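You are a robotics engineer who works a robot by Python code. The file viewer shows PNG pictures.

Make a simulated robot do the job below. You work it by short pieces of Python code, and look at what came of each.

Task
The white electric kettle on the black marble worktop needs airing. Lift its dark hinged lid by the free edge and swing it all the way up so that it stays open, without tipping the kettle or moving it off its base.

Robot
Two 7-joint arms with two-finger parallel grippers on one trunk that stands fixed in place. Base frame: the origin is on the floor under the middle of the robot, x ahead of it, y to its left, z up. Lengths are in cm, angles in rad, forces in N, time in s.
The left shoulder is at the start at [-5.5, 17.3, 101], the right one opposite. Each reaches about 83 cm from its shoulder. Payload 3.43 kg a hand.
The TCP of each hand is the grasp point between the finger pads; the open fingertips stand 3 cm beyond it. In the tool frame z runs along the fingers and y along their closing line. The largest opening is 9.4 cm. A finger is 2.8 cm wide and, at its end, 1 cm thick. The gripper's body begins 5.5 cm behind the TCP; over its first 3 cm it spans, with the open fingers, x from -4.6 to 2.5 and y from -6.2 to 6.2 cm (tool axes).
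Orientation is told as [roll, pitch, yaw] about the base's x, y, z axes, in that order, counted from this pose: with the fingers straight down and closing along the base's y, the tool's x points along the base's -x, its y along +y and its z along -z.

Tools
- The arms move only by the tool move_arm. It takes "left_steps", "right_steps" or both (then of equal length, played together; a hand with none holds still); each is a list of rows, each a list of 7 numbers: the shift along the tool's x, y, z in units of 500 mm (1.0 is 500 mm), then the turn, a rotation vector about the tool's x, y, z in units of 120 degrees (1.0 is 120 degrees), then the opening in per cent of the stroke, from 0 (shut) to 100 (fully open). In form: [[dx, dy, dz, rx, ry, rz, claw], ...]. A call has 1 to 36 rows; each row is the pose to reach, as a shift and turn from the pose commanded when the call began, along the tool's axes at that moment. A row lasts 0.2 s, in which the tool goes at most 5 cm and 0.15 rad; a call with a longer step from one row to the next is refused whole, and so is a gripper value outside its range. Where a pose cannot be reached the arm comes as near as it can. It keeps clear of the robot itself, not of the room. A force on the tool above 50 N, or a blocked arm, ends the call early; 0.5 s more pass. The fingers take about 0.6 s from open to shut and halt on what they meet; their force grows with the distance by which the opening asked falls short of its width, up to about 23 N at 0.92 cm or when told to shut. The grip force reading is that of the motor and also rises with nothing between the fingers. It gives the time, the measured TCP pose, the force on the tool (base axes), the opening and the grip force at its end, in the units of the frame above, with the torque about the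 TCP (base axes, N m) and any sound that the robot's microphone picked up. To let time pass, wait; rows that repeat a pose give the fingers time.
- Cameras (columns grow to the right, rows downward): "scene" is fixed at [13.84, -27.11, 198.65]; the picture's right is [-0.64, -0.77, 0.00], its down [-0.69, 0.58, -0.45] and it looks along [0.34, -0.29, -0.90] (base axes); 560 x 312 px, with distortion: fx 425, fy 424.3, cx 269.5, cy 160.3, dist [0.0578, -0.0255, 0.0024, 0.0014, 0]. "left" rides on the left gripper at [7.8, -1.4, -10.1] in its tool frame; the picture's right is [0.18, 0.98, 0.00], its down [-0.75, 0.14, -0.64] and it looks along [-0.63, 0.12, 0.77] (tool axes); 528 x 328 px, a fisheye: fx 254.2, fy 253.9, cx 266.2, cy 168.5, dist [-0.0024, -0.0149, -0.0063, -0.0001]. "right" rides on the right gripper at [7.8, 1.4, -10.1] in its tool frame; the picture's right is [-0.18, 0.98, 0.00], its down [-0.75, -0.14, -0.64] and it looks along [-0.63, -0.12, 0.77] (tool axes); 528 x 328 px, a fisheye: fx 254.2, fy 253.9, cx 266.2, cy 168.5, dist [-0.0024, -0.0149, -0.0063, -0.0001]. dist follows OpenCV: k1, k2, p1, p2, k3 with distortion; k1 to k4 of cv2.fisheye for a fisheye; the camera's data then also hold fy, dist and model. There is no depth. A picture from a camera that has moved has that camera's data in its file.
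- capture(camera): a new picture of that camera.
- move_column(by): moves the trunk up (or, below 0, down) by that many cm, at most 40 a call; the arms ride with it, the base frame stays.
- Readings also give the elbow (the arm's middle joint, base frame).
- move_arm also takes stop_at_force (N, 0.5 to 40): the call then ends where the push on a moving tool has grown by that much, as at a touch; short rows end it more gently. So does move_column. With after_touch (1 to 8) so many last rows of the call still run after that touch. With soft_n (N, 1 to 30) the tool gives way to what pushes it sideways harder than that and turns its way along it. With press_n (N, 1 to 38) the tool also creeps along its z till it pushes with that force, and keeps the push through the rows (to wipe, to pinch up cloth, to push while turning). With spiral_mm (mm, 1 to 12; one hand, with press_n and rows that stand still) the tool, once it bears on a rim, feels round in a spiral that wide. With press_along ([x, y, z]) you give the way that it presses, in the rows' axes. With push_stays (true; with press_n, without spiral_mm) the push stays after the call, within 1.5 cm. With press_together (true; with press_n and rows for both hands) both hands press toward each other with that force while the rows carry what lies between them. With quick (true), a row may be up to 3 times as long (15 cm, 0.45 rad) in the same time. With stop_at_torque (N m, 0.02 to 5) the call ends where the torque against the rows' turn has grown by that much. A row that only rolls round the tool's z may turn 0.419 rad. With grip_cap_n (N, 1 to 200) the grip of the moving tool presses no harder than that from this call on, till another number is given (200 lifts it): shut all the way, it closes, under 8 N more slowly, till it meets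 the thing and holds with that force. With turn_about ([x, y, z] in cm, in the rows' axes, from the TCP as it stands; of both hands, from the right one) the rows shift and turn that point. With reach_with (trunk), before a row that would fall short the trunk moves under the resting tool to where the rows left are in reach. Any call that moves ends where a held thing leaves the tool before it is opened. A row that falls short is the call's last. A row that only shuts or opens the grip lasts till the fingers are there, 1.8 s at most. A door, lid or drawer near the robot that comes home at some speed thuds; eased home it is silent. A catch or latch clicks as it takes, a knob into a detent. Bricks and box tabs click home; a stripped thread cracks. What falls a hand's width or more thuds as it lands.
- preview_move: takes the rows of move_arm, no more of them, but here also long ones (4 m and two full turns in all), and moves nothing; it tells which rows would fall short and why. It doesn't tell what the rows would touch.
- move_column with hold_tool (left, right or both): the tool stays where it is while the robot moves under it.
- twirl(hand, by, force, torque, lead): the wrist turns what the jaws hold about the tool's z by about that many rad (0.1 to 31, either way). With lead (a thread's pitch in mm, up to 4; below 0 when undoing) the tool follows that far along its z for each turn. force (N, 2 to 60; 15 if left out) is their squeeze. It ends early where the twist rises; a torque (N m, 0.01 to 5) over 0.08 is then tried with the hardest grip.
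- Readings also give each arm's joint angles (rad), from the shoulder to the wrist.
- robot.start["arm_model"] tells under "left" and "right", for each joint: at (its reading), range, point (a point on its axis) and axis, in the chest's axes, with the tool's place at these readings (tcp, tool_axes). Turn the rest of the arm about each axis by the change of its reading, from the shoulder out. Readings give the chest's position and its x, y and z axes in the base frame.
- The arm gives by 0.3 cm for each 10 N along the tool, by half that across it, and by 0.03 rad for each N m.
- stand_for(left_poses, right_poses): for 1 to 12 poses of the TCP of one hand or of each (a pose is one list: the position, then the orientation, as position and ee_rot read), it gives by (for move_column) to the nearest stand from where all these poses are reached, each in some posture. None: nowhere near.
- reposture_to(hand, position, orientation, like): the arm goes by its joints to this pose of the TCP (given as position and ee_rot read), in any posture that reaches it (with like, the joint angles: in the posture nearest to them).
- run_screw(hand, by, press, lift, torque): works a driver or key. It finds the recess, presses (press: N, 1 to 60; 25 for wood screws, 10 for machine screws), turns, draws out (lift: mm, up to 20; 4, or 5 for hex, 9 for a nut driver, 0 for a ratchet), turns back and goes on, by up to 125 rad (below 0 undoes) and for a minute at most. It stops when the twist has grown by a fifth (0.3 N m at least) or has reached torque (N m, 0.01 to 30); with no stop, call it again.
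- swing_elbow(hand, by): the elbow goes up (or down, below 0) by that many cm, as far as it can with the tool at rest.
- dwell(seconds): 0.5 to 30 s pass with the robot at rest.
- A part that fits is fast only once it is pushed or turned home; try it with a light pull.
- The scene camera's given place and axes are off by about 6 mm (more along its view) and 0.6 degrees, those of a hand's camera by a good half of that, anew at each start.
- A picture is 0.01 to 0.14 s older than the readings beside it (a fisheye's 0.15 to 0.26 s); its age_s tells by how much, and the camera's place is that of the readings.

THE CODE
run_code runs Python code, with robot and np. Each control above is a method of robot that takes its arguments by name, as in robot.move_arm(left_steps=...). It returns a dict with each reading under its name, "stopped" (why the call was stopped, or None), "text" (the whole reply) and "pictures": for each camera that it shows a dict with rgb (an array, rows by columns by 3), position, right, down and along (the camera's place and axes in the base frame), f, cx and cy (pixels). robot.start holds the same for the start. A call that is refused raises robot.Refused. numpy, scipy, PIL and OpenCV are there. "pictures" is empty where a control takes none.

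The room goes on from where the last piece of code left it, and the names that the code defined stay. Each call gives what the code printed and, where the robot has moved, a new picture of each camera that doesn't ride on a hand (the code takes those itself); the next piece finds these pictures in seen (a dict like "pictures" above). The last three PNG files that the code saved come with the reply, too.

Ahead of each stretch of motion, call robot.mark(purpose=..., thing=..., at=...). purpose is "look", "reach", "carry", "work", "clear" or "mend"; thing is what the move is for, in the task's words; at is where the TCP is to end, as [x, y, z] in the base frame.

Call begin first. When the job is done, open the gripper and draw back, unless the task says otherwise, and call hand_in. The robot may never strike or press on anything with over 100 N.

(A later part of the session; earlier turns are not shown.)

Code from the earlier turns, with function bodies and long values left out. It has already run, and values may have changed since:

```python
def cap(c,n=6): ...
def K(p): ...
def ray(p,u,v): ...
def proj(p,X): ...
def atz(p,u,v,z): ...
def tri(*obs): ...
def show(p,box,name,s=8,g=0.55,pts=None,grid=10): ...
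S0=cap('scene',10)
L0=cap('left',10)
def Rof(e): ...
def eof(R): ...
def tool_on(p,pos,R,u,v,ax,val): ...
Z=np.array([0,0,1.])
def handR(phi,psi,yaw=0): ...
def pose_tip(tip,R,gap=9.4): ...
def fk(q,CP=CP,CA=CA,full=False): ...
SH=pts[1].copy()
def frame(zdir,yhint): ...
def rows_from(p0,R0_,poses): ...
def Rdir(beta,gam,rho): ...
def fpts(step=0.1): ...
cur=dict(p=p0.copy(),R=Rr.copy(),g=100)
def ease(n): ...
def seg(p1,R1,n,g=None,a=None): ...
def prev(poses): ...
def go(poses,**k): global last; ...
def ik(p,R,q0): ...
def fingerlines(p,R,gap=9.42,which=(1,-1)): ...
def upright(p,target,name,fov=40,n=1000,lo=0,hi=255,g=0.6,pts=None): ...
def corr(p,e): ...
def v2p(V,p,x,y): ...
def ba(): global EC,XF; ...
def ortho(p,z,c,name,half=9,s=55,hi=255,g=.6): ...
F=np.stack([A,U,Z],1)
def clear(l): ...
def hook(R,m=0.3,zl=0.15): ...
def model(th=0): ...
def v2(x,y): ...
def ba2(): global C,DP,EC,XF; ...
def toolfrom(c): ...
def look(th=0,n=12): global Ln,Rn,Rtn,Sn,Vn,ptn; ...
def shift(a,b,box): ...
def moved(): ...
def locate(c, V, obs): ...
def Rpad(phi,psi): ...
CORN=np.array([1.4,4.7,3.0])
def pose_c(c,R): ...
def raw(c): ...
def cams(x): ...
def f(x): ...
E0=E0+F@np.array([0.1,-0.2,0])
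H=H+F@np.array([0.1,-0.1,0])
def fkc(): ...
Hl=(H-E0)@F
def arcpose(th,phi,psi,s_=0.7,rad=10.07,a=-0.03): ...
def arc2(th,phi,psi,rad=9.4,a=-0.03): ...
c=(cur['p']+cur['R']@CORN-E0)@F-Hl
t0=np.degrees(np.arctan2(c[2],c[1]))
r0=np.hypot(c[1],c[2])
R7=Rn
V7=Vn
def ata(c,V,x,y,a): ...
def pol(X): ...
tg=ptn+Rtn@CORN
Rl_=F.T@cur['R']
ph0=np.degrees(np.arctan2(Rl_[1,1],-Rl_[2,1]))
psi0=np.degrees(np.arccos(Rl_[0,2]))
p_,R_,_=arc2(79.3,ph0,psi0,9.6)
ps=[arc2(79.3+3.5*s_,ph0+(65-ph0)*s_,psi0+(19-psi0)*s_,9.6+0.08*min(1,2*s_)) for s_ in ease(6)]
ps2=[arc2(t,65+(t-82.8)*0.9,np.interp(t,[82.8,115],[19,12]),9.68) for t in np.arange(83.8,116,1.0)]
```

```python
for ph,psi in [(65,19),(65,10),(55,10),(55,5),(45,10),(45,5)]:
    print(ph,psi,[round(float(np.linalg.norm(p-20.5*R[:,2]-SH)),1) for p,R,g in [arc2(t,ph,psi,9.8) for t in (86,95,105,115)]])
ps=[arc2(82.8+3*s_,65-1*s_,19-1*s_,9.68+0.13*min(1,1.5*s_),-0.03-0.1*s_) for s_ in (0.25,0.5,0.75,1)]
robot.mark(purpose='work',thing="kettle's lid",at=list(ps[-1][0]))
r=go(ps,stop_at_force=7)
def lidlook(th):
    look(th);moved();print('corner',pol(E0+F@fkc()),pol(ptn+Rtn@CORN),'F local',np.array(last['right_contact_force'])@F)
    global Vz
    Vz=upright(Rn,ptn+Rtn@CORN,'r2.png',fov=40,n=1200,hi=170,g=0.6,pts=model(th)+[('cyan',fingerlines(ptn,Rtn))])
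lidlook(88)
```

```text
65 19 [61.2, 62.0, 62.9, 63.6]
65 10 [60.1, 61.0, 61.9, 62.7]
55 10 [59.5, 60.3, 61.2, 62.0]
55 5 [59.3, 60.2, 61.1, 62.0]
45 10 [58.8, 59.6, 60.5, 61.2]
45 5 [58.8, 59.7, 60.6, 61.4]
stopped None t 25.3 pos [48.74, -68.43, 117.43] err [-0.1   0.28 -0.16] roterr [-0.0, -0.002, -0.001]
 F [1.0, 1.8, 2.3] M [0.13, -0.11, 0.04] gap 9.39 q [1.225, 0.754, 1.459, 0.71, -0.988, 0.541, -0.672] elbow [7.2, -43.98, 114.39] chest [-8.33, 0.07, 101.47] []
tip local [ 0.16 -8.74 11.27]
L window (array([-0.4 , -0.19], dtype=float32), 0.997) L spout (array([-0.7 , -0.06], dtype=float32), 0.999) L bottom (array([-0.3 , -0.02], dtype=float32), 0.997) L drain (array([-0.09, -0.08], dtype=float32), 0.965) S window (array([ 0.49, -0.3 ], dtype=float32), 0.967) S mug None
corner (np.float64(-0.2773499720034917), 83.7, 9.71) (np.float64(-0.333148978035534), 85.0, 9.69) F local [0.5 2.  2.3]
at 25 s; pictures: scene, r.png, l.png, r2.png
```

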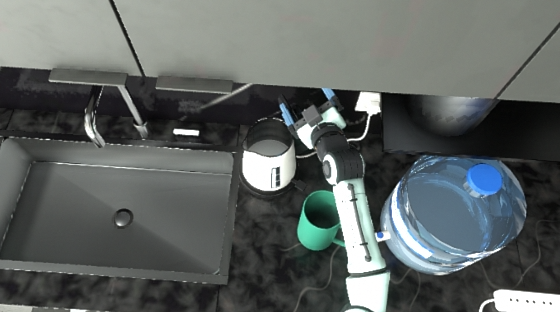

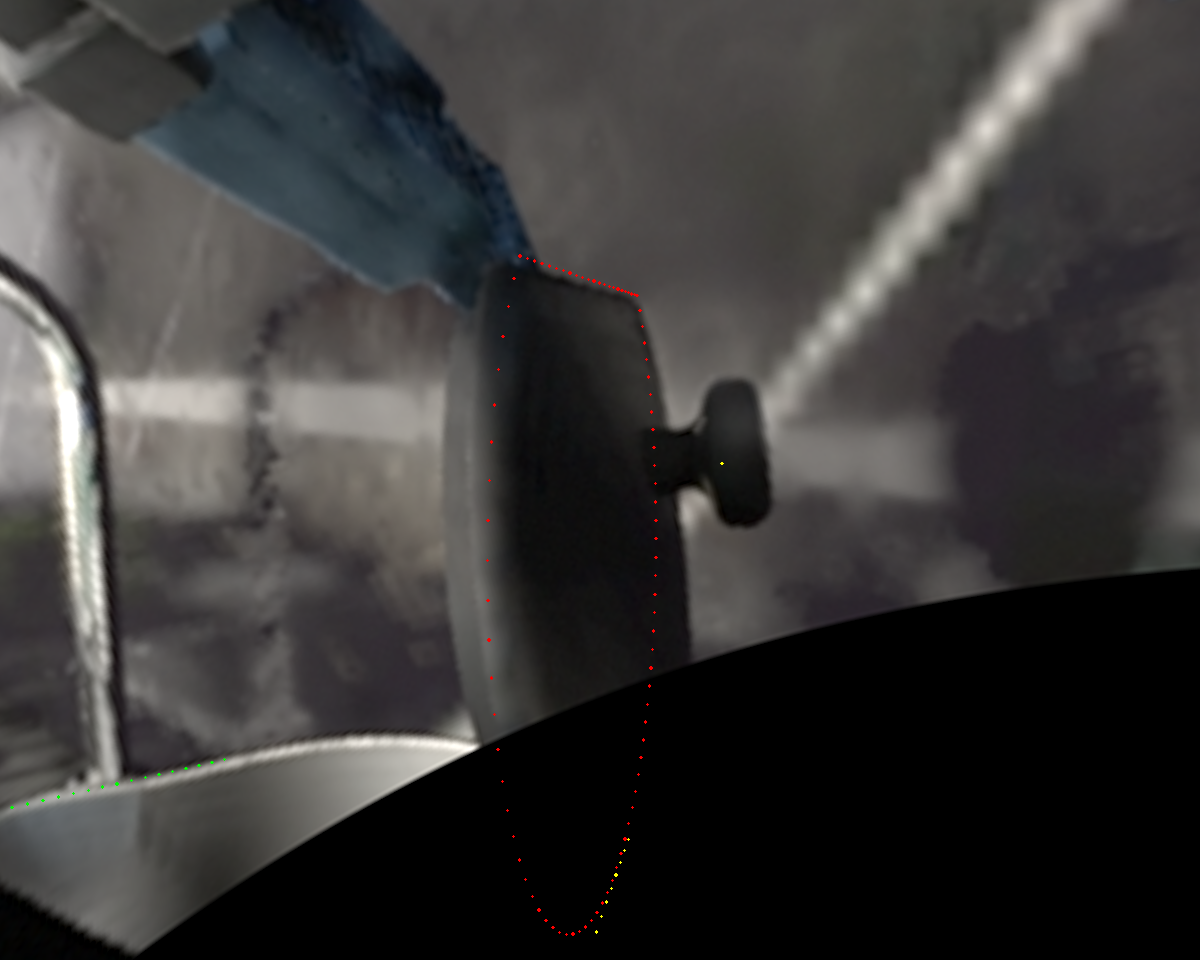

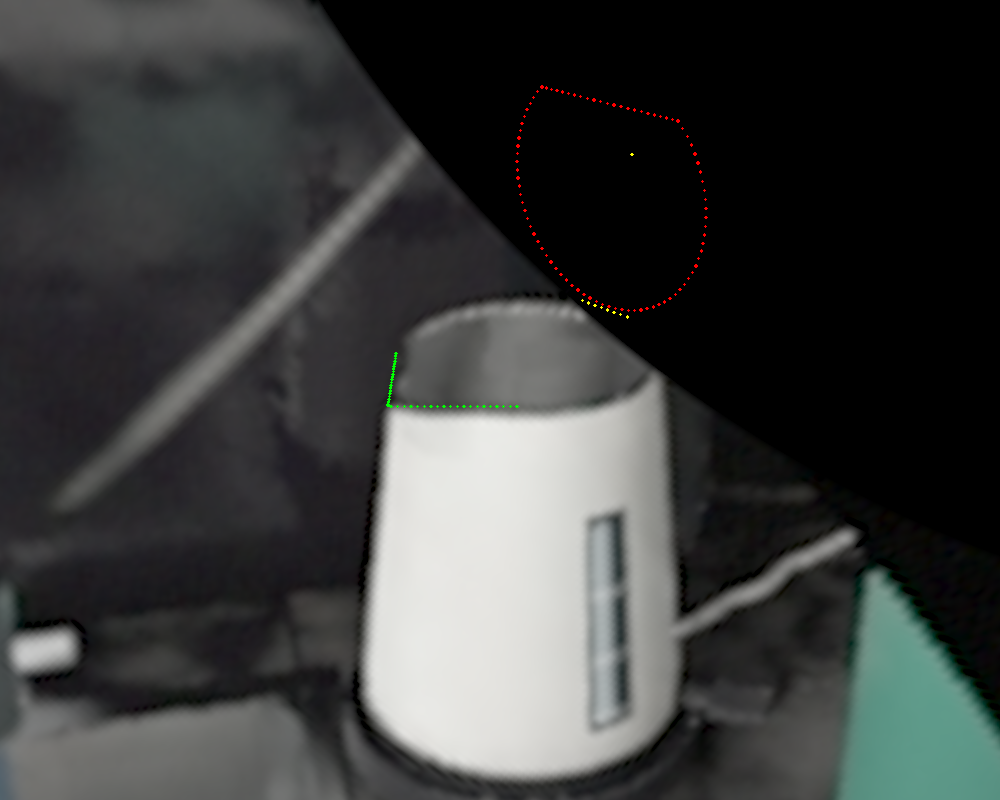

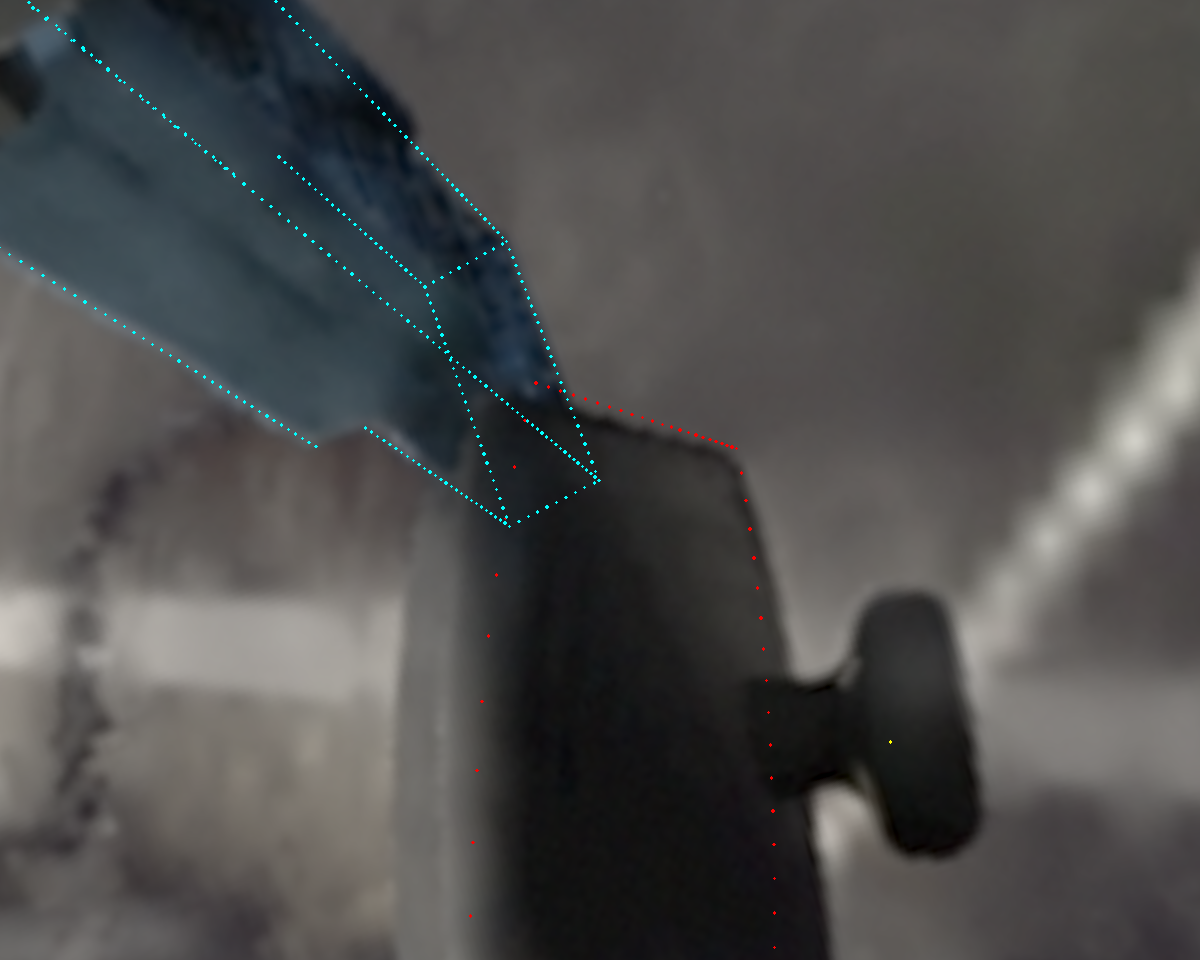

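```python
R8=Rn;V8=Vn
print('pushed: knob',ata(R8,V8,737,453,0.15),'far',ata(R8,V8,636,298,3.88))
ps=[(cur['p']+F@np.array([0,u_,z_]),cur['R'],100) for u_,z_ in [(0.08,0.05),(0.18,0.11),(0.32,0.18),(0.52,0.23),(0.8,0.25),(1.1,0.24),(1.3,0.22)]]
robot.mark(purpose='clear',thing="kettle's lid",at=list(ps[-1][0]))
r=go(ps)
import time;time.sleep(2)
lidlook(85)
```

```text
pushed: knob (array([  0.15, -12.13,   7.9 ]), 104.6, 7.73) far (array([ 3.88, -9.86, 10.54]), 88.2, 10.12)
stopped None t 27.0 pos [48.94, -67.29, 117.63] err [-0.24  0.16 -0.18] roterr [-0.008, 0.004, -0.004]
 F [0.2, 0.4, 0.8] M [-0.01, -0.01, -0.02] gap 9.39 q [1.25, 0.717, 1.428, 0.782, -0.998, 0.508, -0.6] elbow [6.43, -43.75, 115.3] chest [-8.34, 0.04, 101.47] []
tip local [ 0.18 -7.5  11.4 ]
L window (array([-0.14, -0.08], dtype=float32), 0.999) L spout (array([-0.15, -0.07], dtype=float32), 0.998) L bottom (array([-0.13, -0.03], dtype=float32), 0.999) L drain (array([-0.04, -0.01], dtype=float32), 0.992) S window (array([ 0.17, -0.08], dtype=float32), 0.987) S mug None
corner (np.float64(-0.3549256253811401), 77.3, 10.19) (np.float64(-0.3149645134343964), 78.1, 10.01) F local [0.09 0.44 0.8 ]
at 27 s; pictures: scene, r.png, l.png, r2.png
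```

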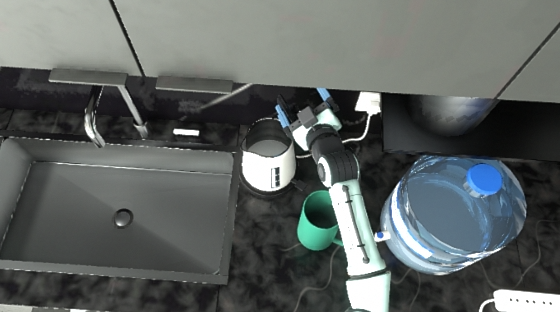

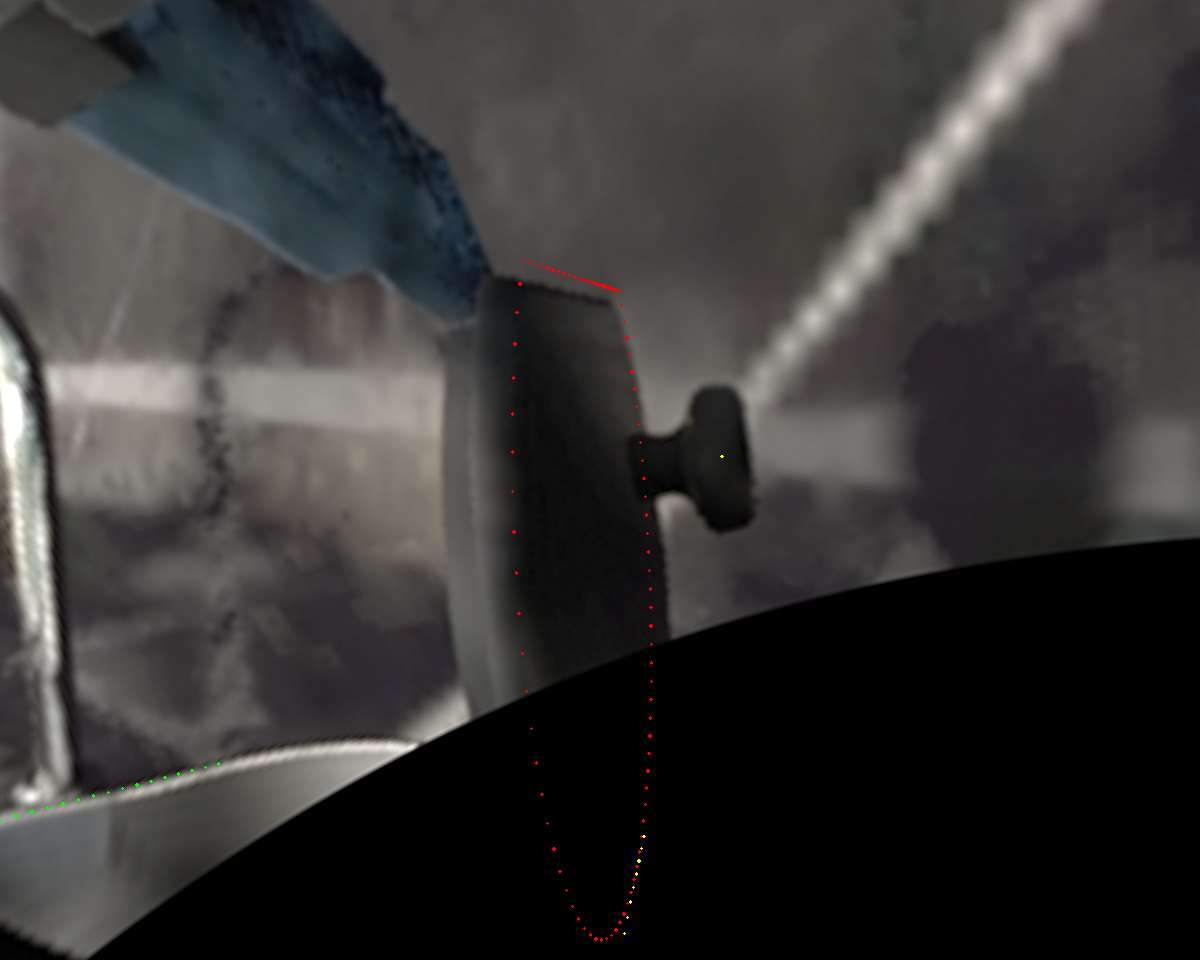

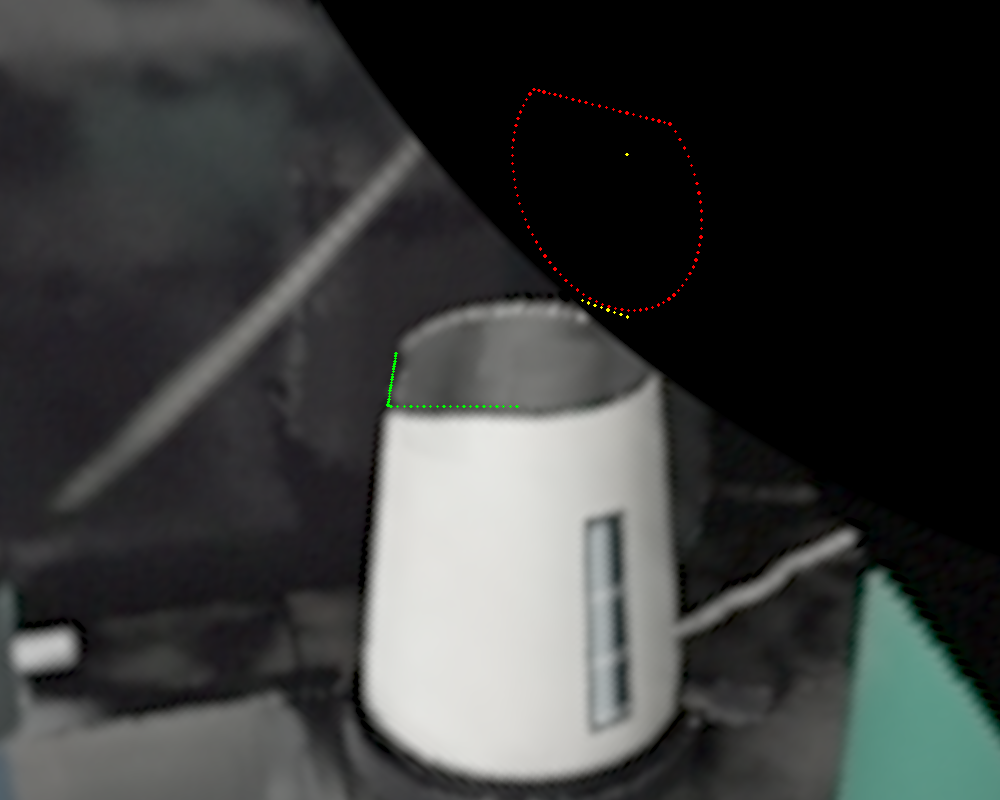

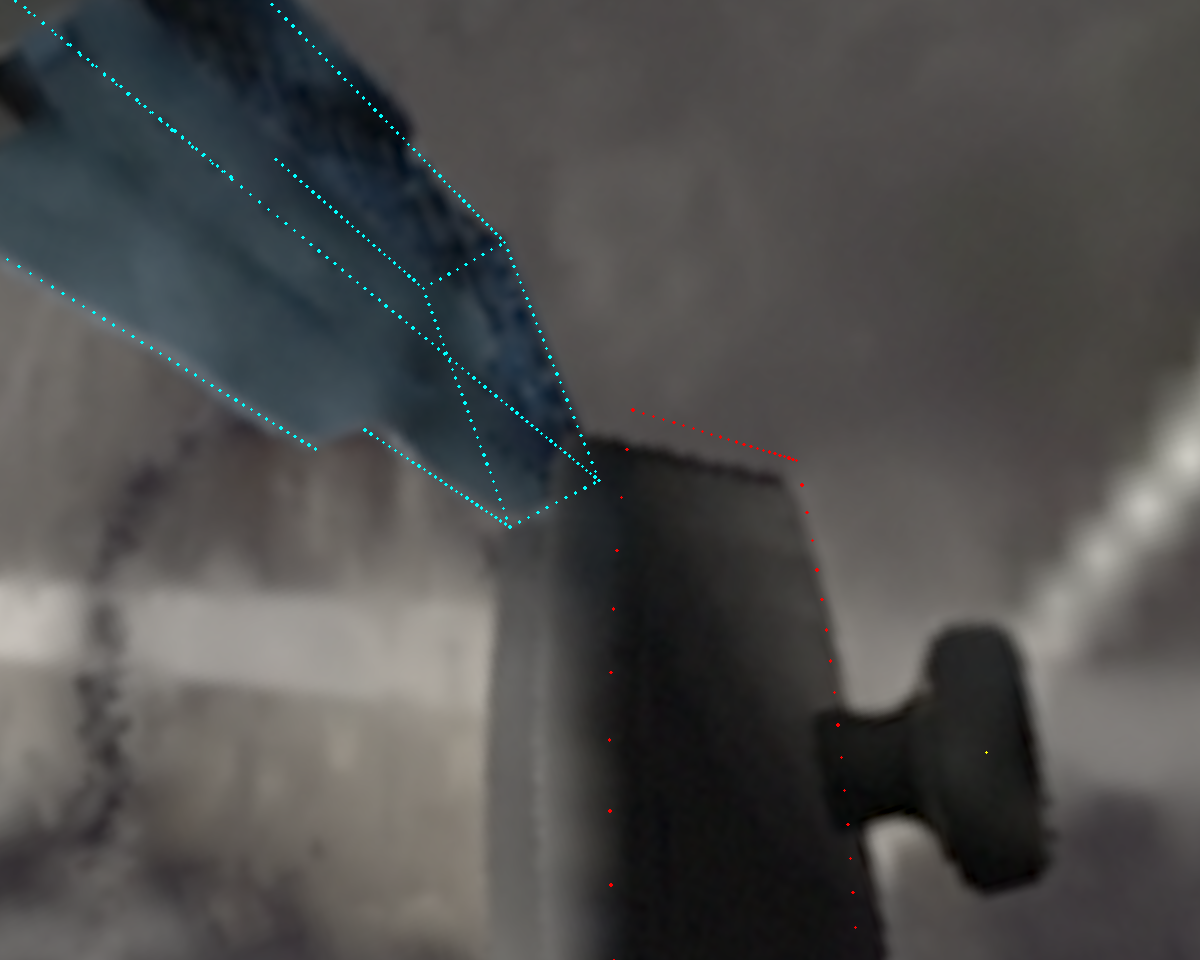

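```python
R9=Rn;V9=Vn;S9=Sn
print('free: knob',ata(R9,V9,719,458,0.15),'far',ata(R9,V9,612,301,3.88))
d1=F@np.array([-2,2.0,2.5]);d2=F@np.array([-15,7,4.])
ps=[(cur['p']+2*s_*(1-s_)*d1+s_*s_*d2,cur['R'],100) for s_ in ease(11)]
prev(ps)
robot.mark(purpose='clear',thing="kettle's lid",at=list(ps[-1][0]))
r=go(ps)
time.sleep(3)
look(85);moved()
show(Sn,(215,80,375,260),'s.png',s=6,g=0.6,pts=model(85))
```

```text
free: knob (array([  0.15, -11.47,   7.78]), 99.9, 7.47) far (array([ 3.88, -9.22, 10.36]), 84.5, 9.99)
every row is in reach
stopped None t 29.7 pos [36.27, -56.55, 121.62] err [-0.22  0.27 -0.19] roterr [-0.007, 0.0, 0.001]
 F [0.2, -0.2, 0.3] M [0.01, 0.01, -0.03] gap 9.39 q [2.255, 0.574, 2.162, 1.644, -1.335, 0.38, 0.068] elbow [-10.14, -40.03, 123.52] chest [-8.34, 0.05, 101.5] []
tip local [-14.74  -0.47  15.48]
L window (array([-0.05, -0.06], dtype=float32), 0.999) L spout (array([-0.05, -0.05], dtype=float32), 0.999) L bottom (array([-0.05, -0.06], dtype=float32), 1.0) L drain (array([0.07, 0.09], dtype=float32), 0.961) S window (array([0.  , 0.17], dtype=float32), 0.877) S mug (array([-0.74,  0.25], dtype=float32), 0.264)
at 30 s; pictures: scene, r.png, l.png, s.png
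```

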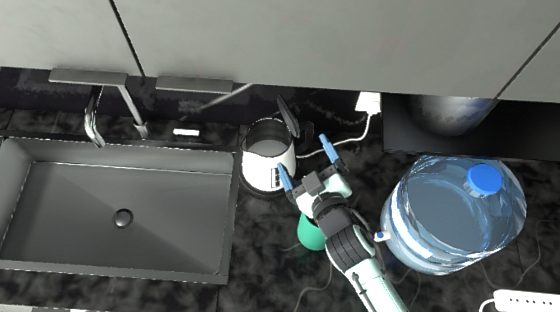

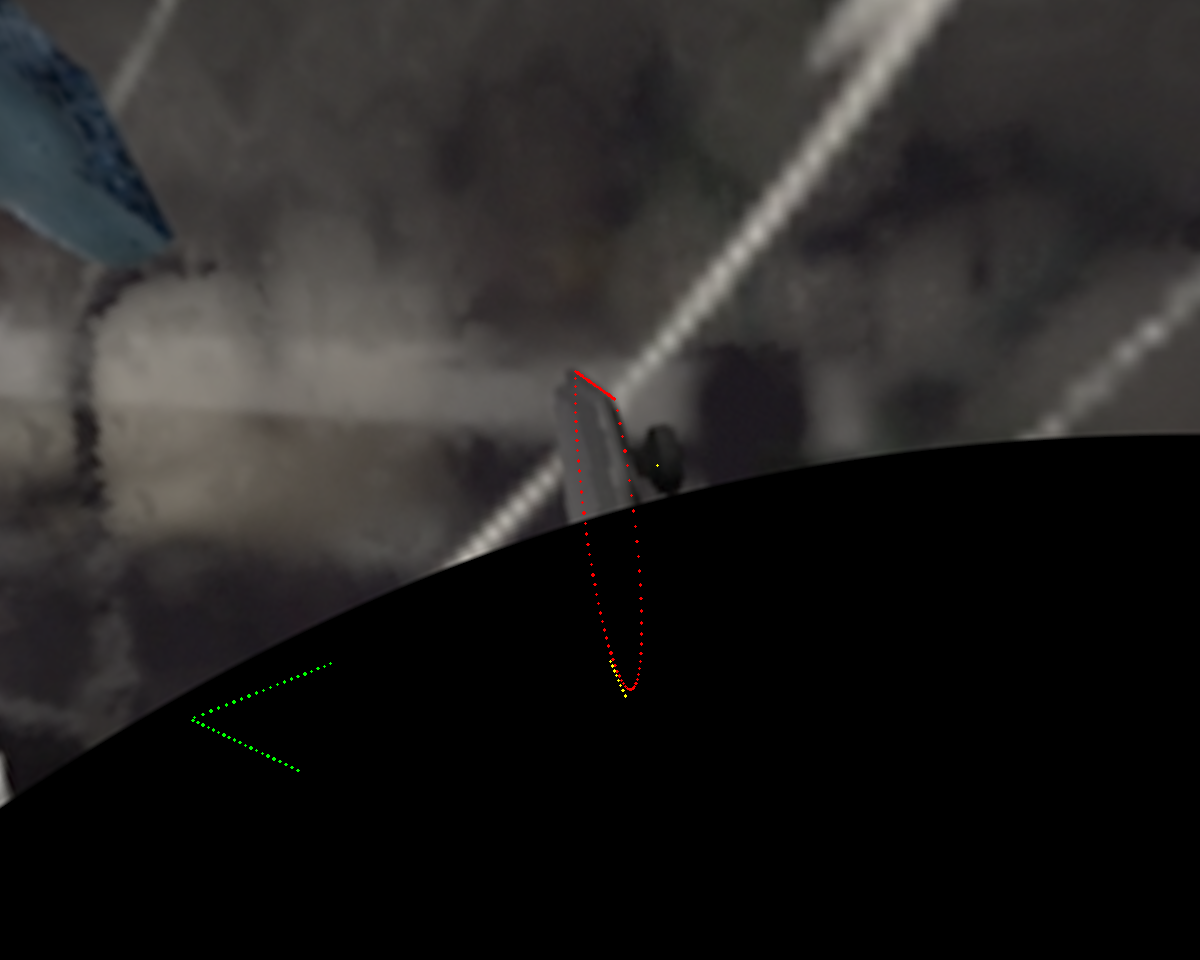

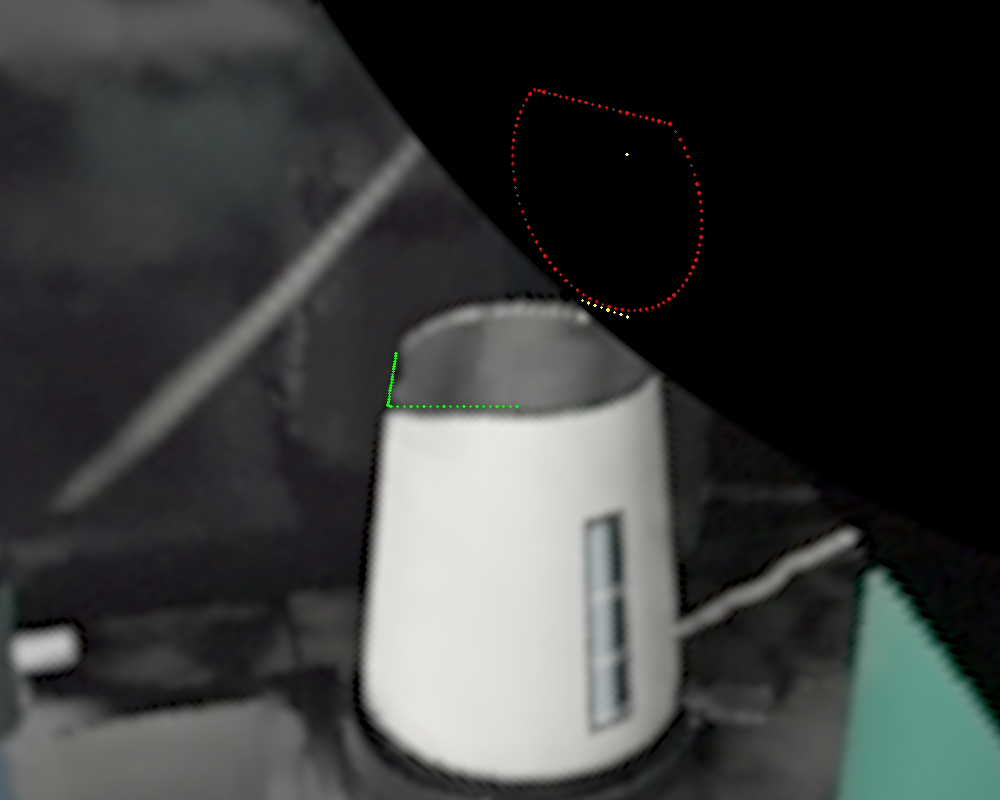

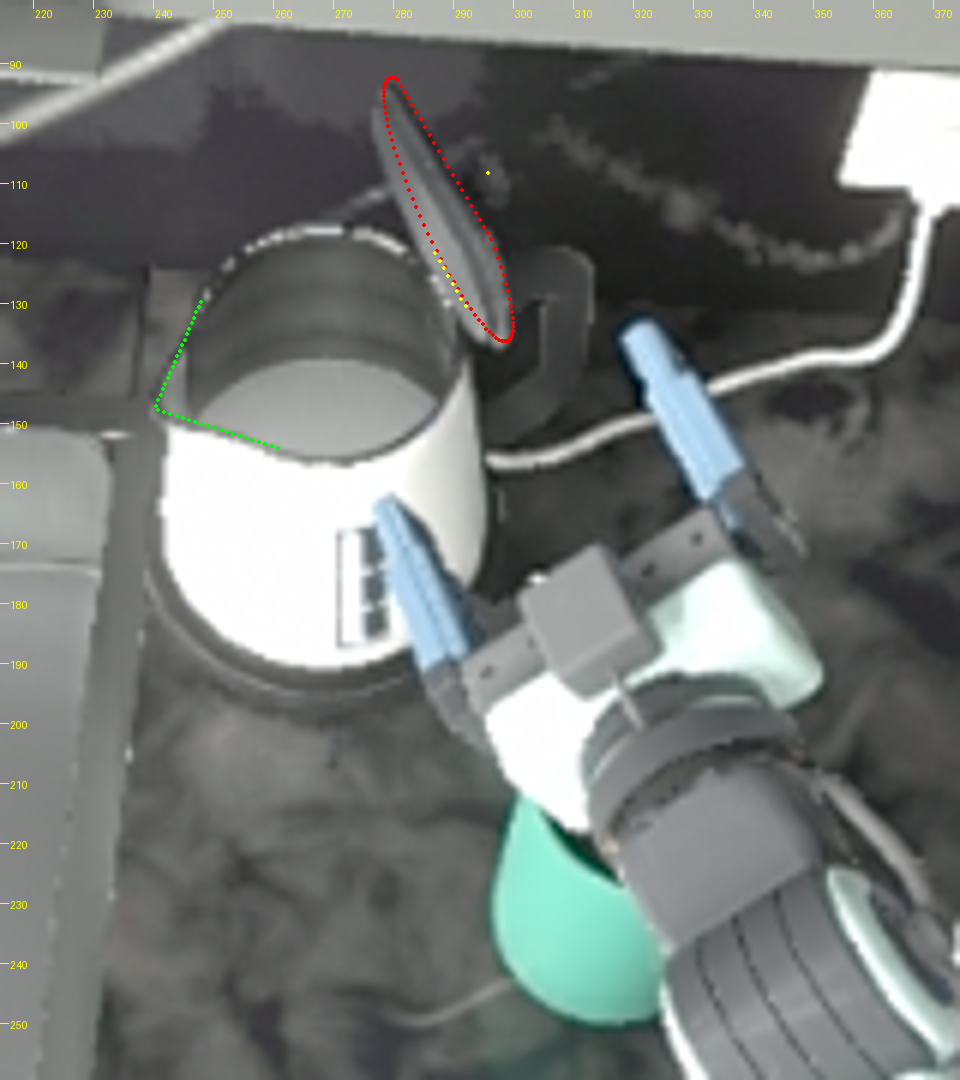

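```python
Ra,Sa=Rn,Sn
r=robot.dwell(seconds=5);print(r['time'],r['text'].split('\n')[-1])
look(85)
print('lid R',shift(Ra,Rn,tuple(int(v) for v in np.r_[proj(Ra,H+9*Z)[0]-[18,9],proj(Ra,H+9*Z)[0]+[18,18]].clip(0))),'lid S',shift(Sa,Sn,(274,92,302,138)),'vs release',shift(S9,Sn,(275,90,287,101)),'mug',shift(L0,Ln,(10,15,65,80)),'jug',shift(S0,Sn,(460,158,510,200)))
show(Sn,(0,0,560,312),'s.png',s=2.2,g=0.65,grid=0)
```

```text
34.7 chest axes: [[0.9905, 0.0, -0.1373], [0.0, 1.0, 0.0], [0.1373, 0.0, 0.9905]]
tip local [-14.91  -0.55  15.46]
lid R (array([ 0.03, -0.34], dtype=float32), 0.994) lid S (array([ 0.01, -0.  ], dtype=float32), 1.0) vs release (array([0.01, 0.01], dtype=float32), 0.995) mug (array([ 0.04, -0.09], dtype=float32), 1.0) jug (array([0.06, 0.07], dtype=float32), 0.994)
at 35 s; pictures: scene, r.png, l.png, s.png
```

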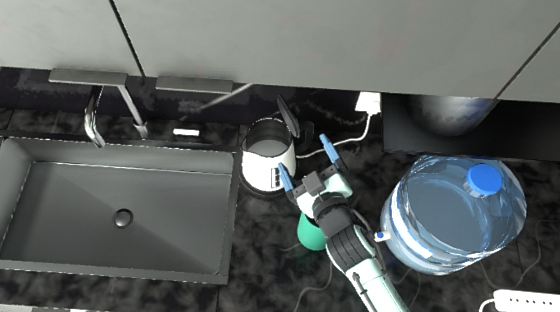

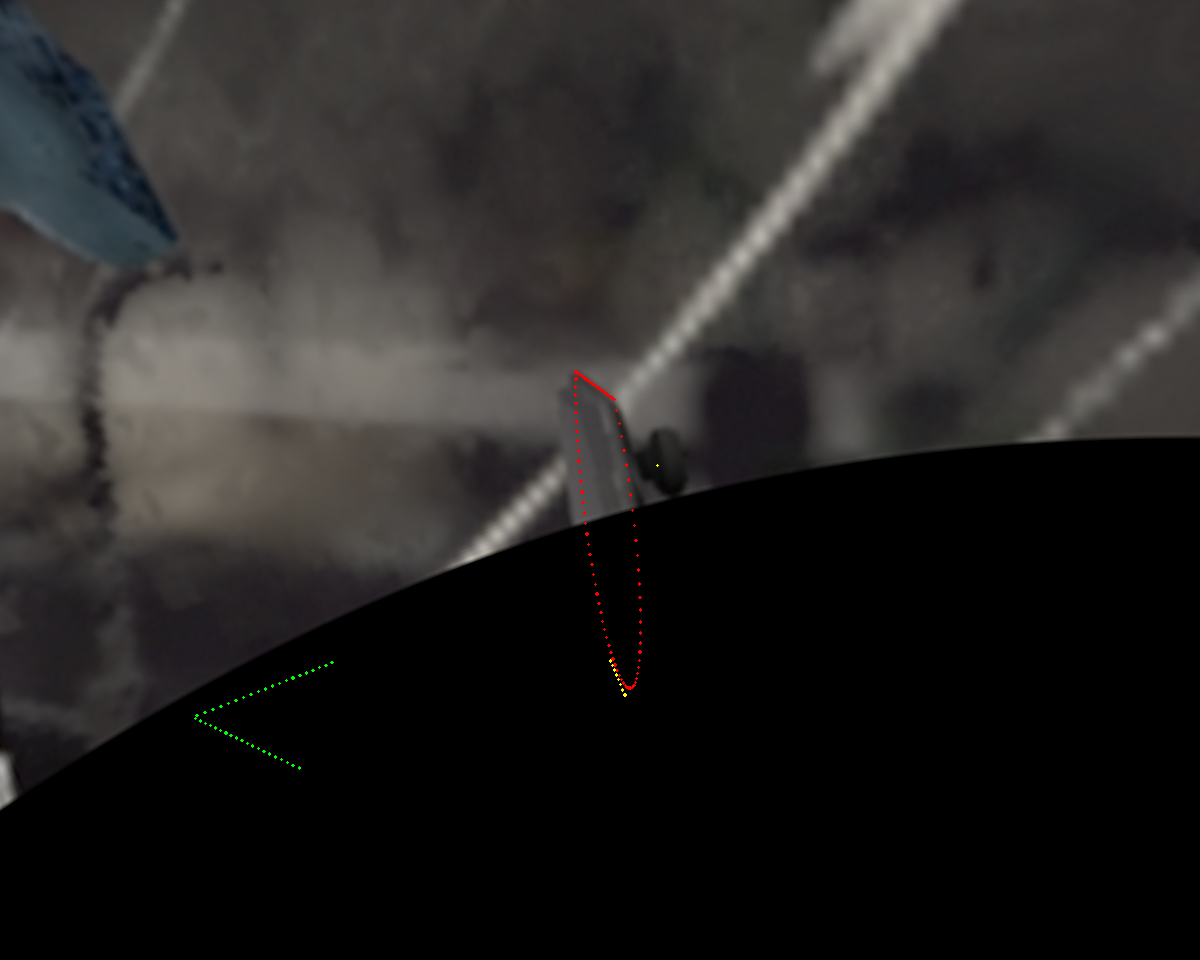

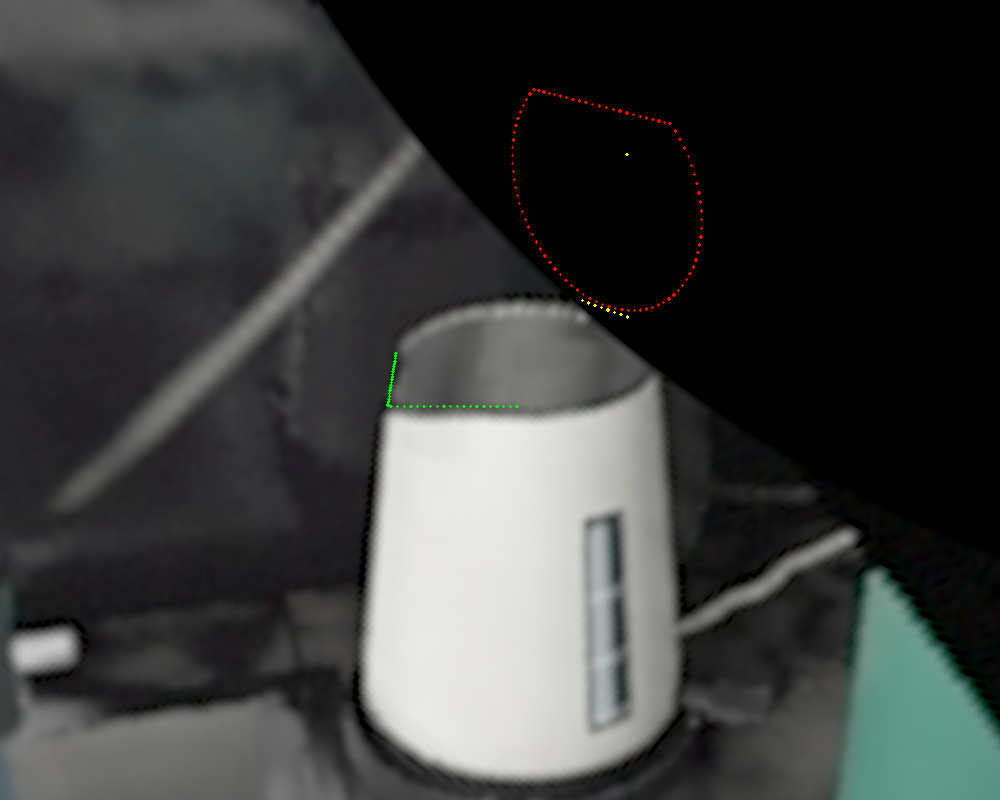

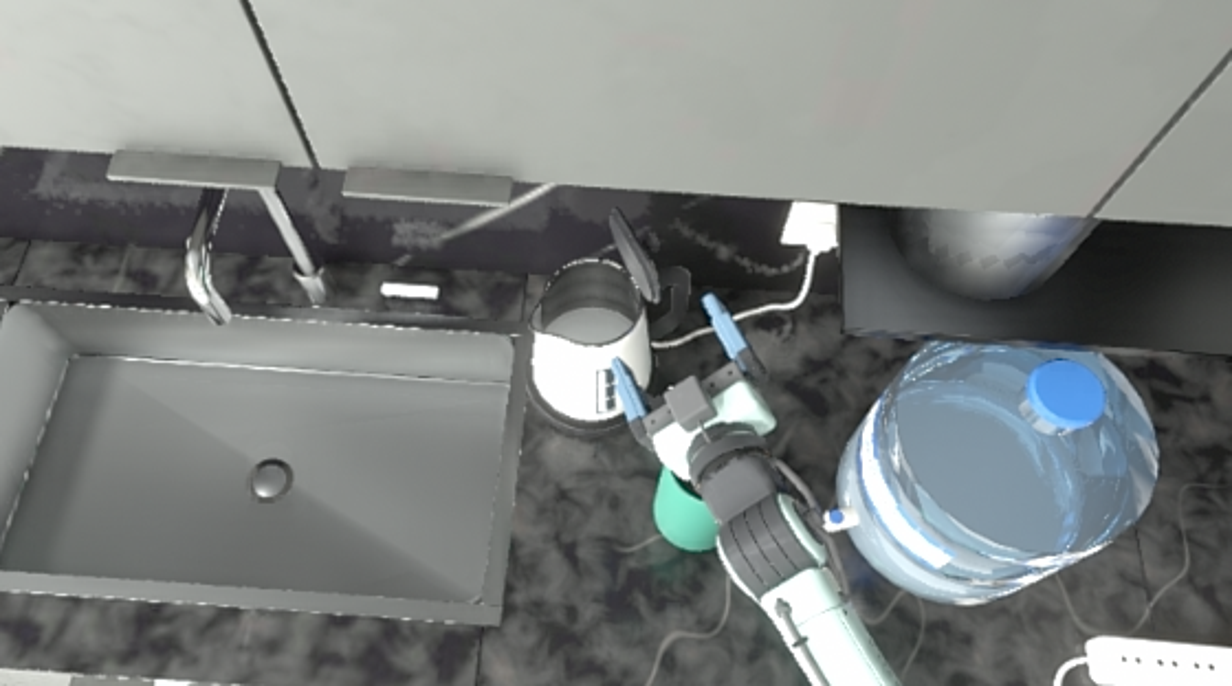

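Request:
hand_in()

```text
Handed in.
```

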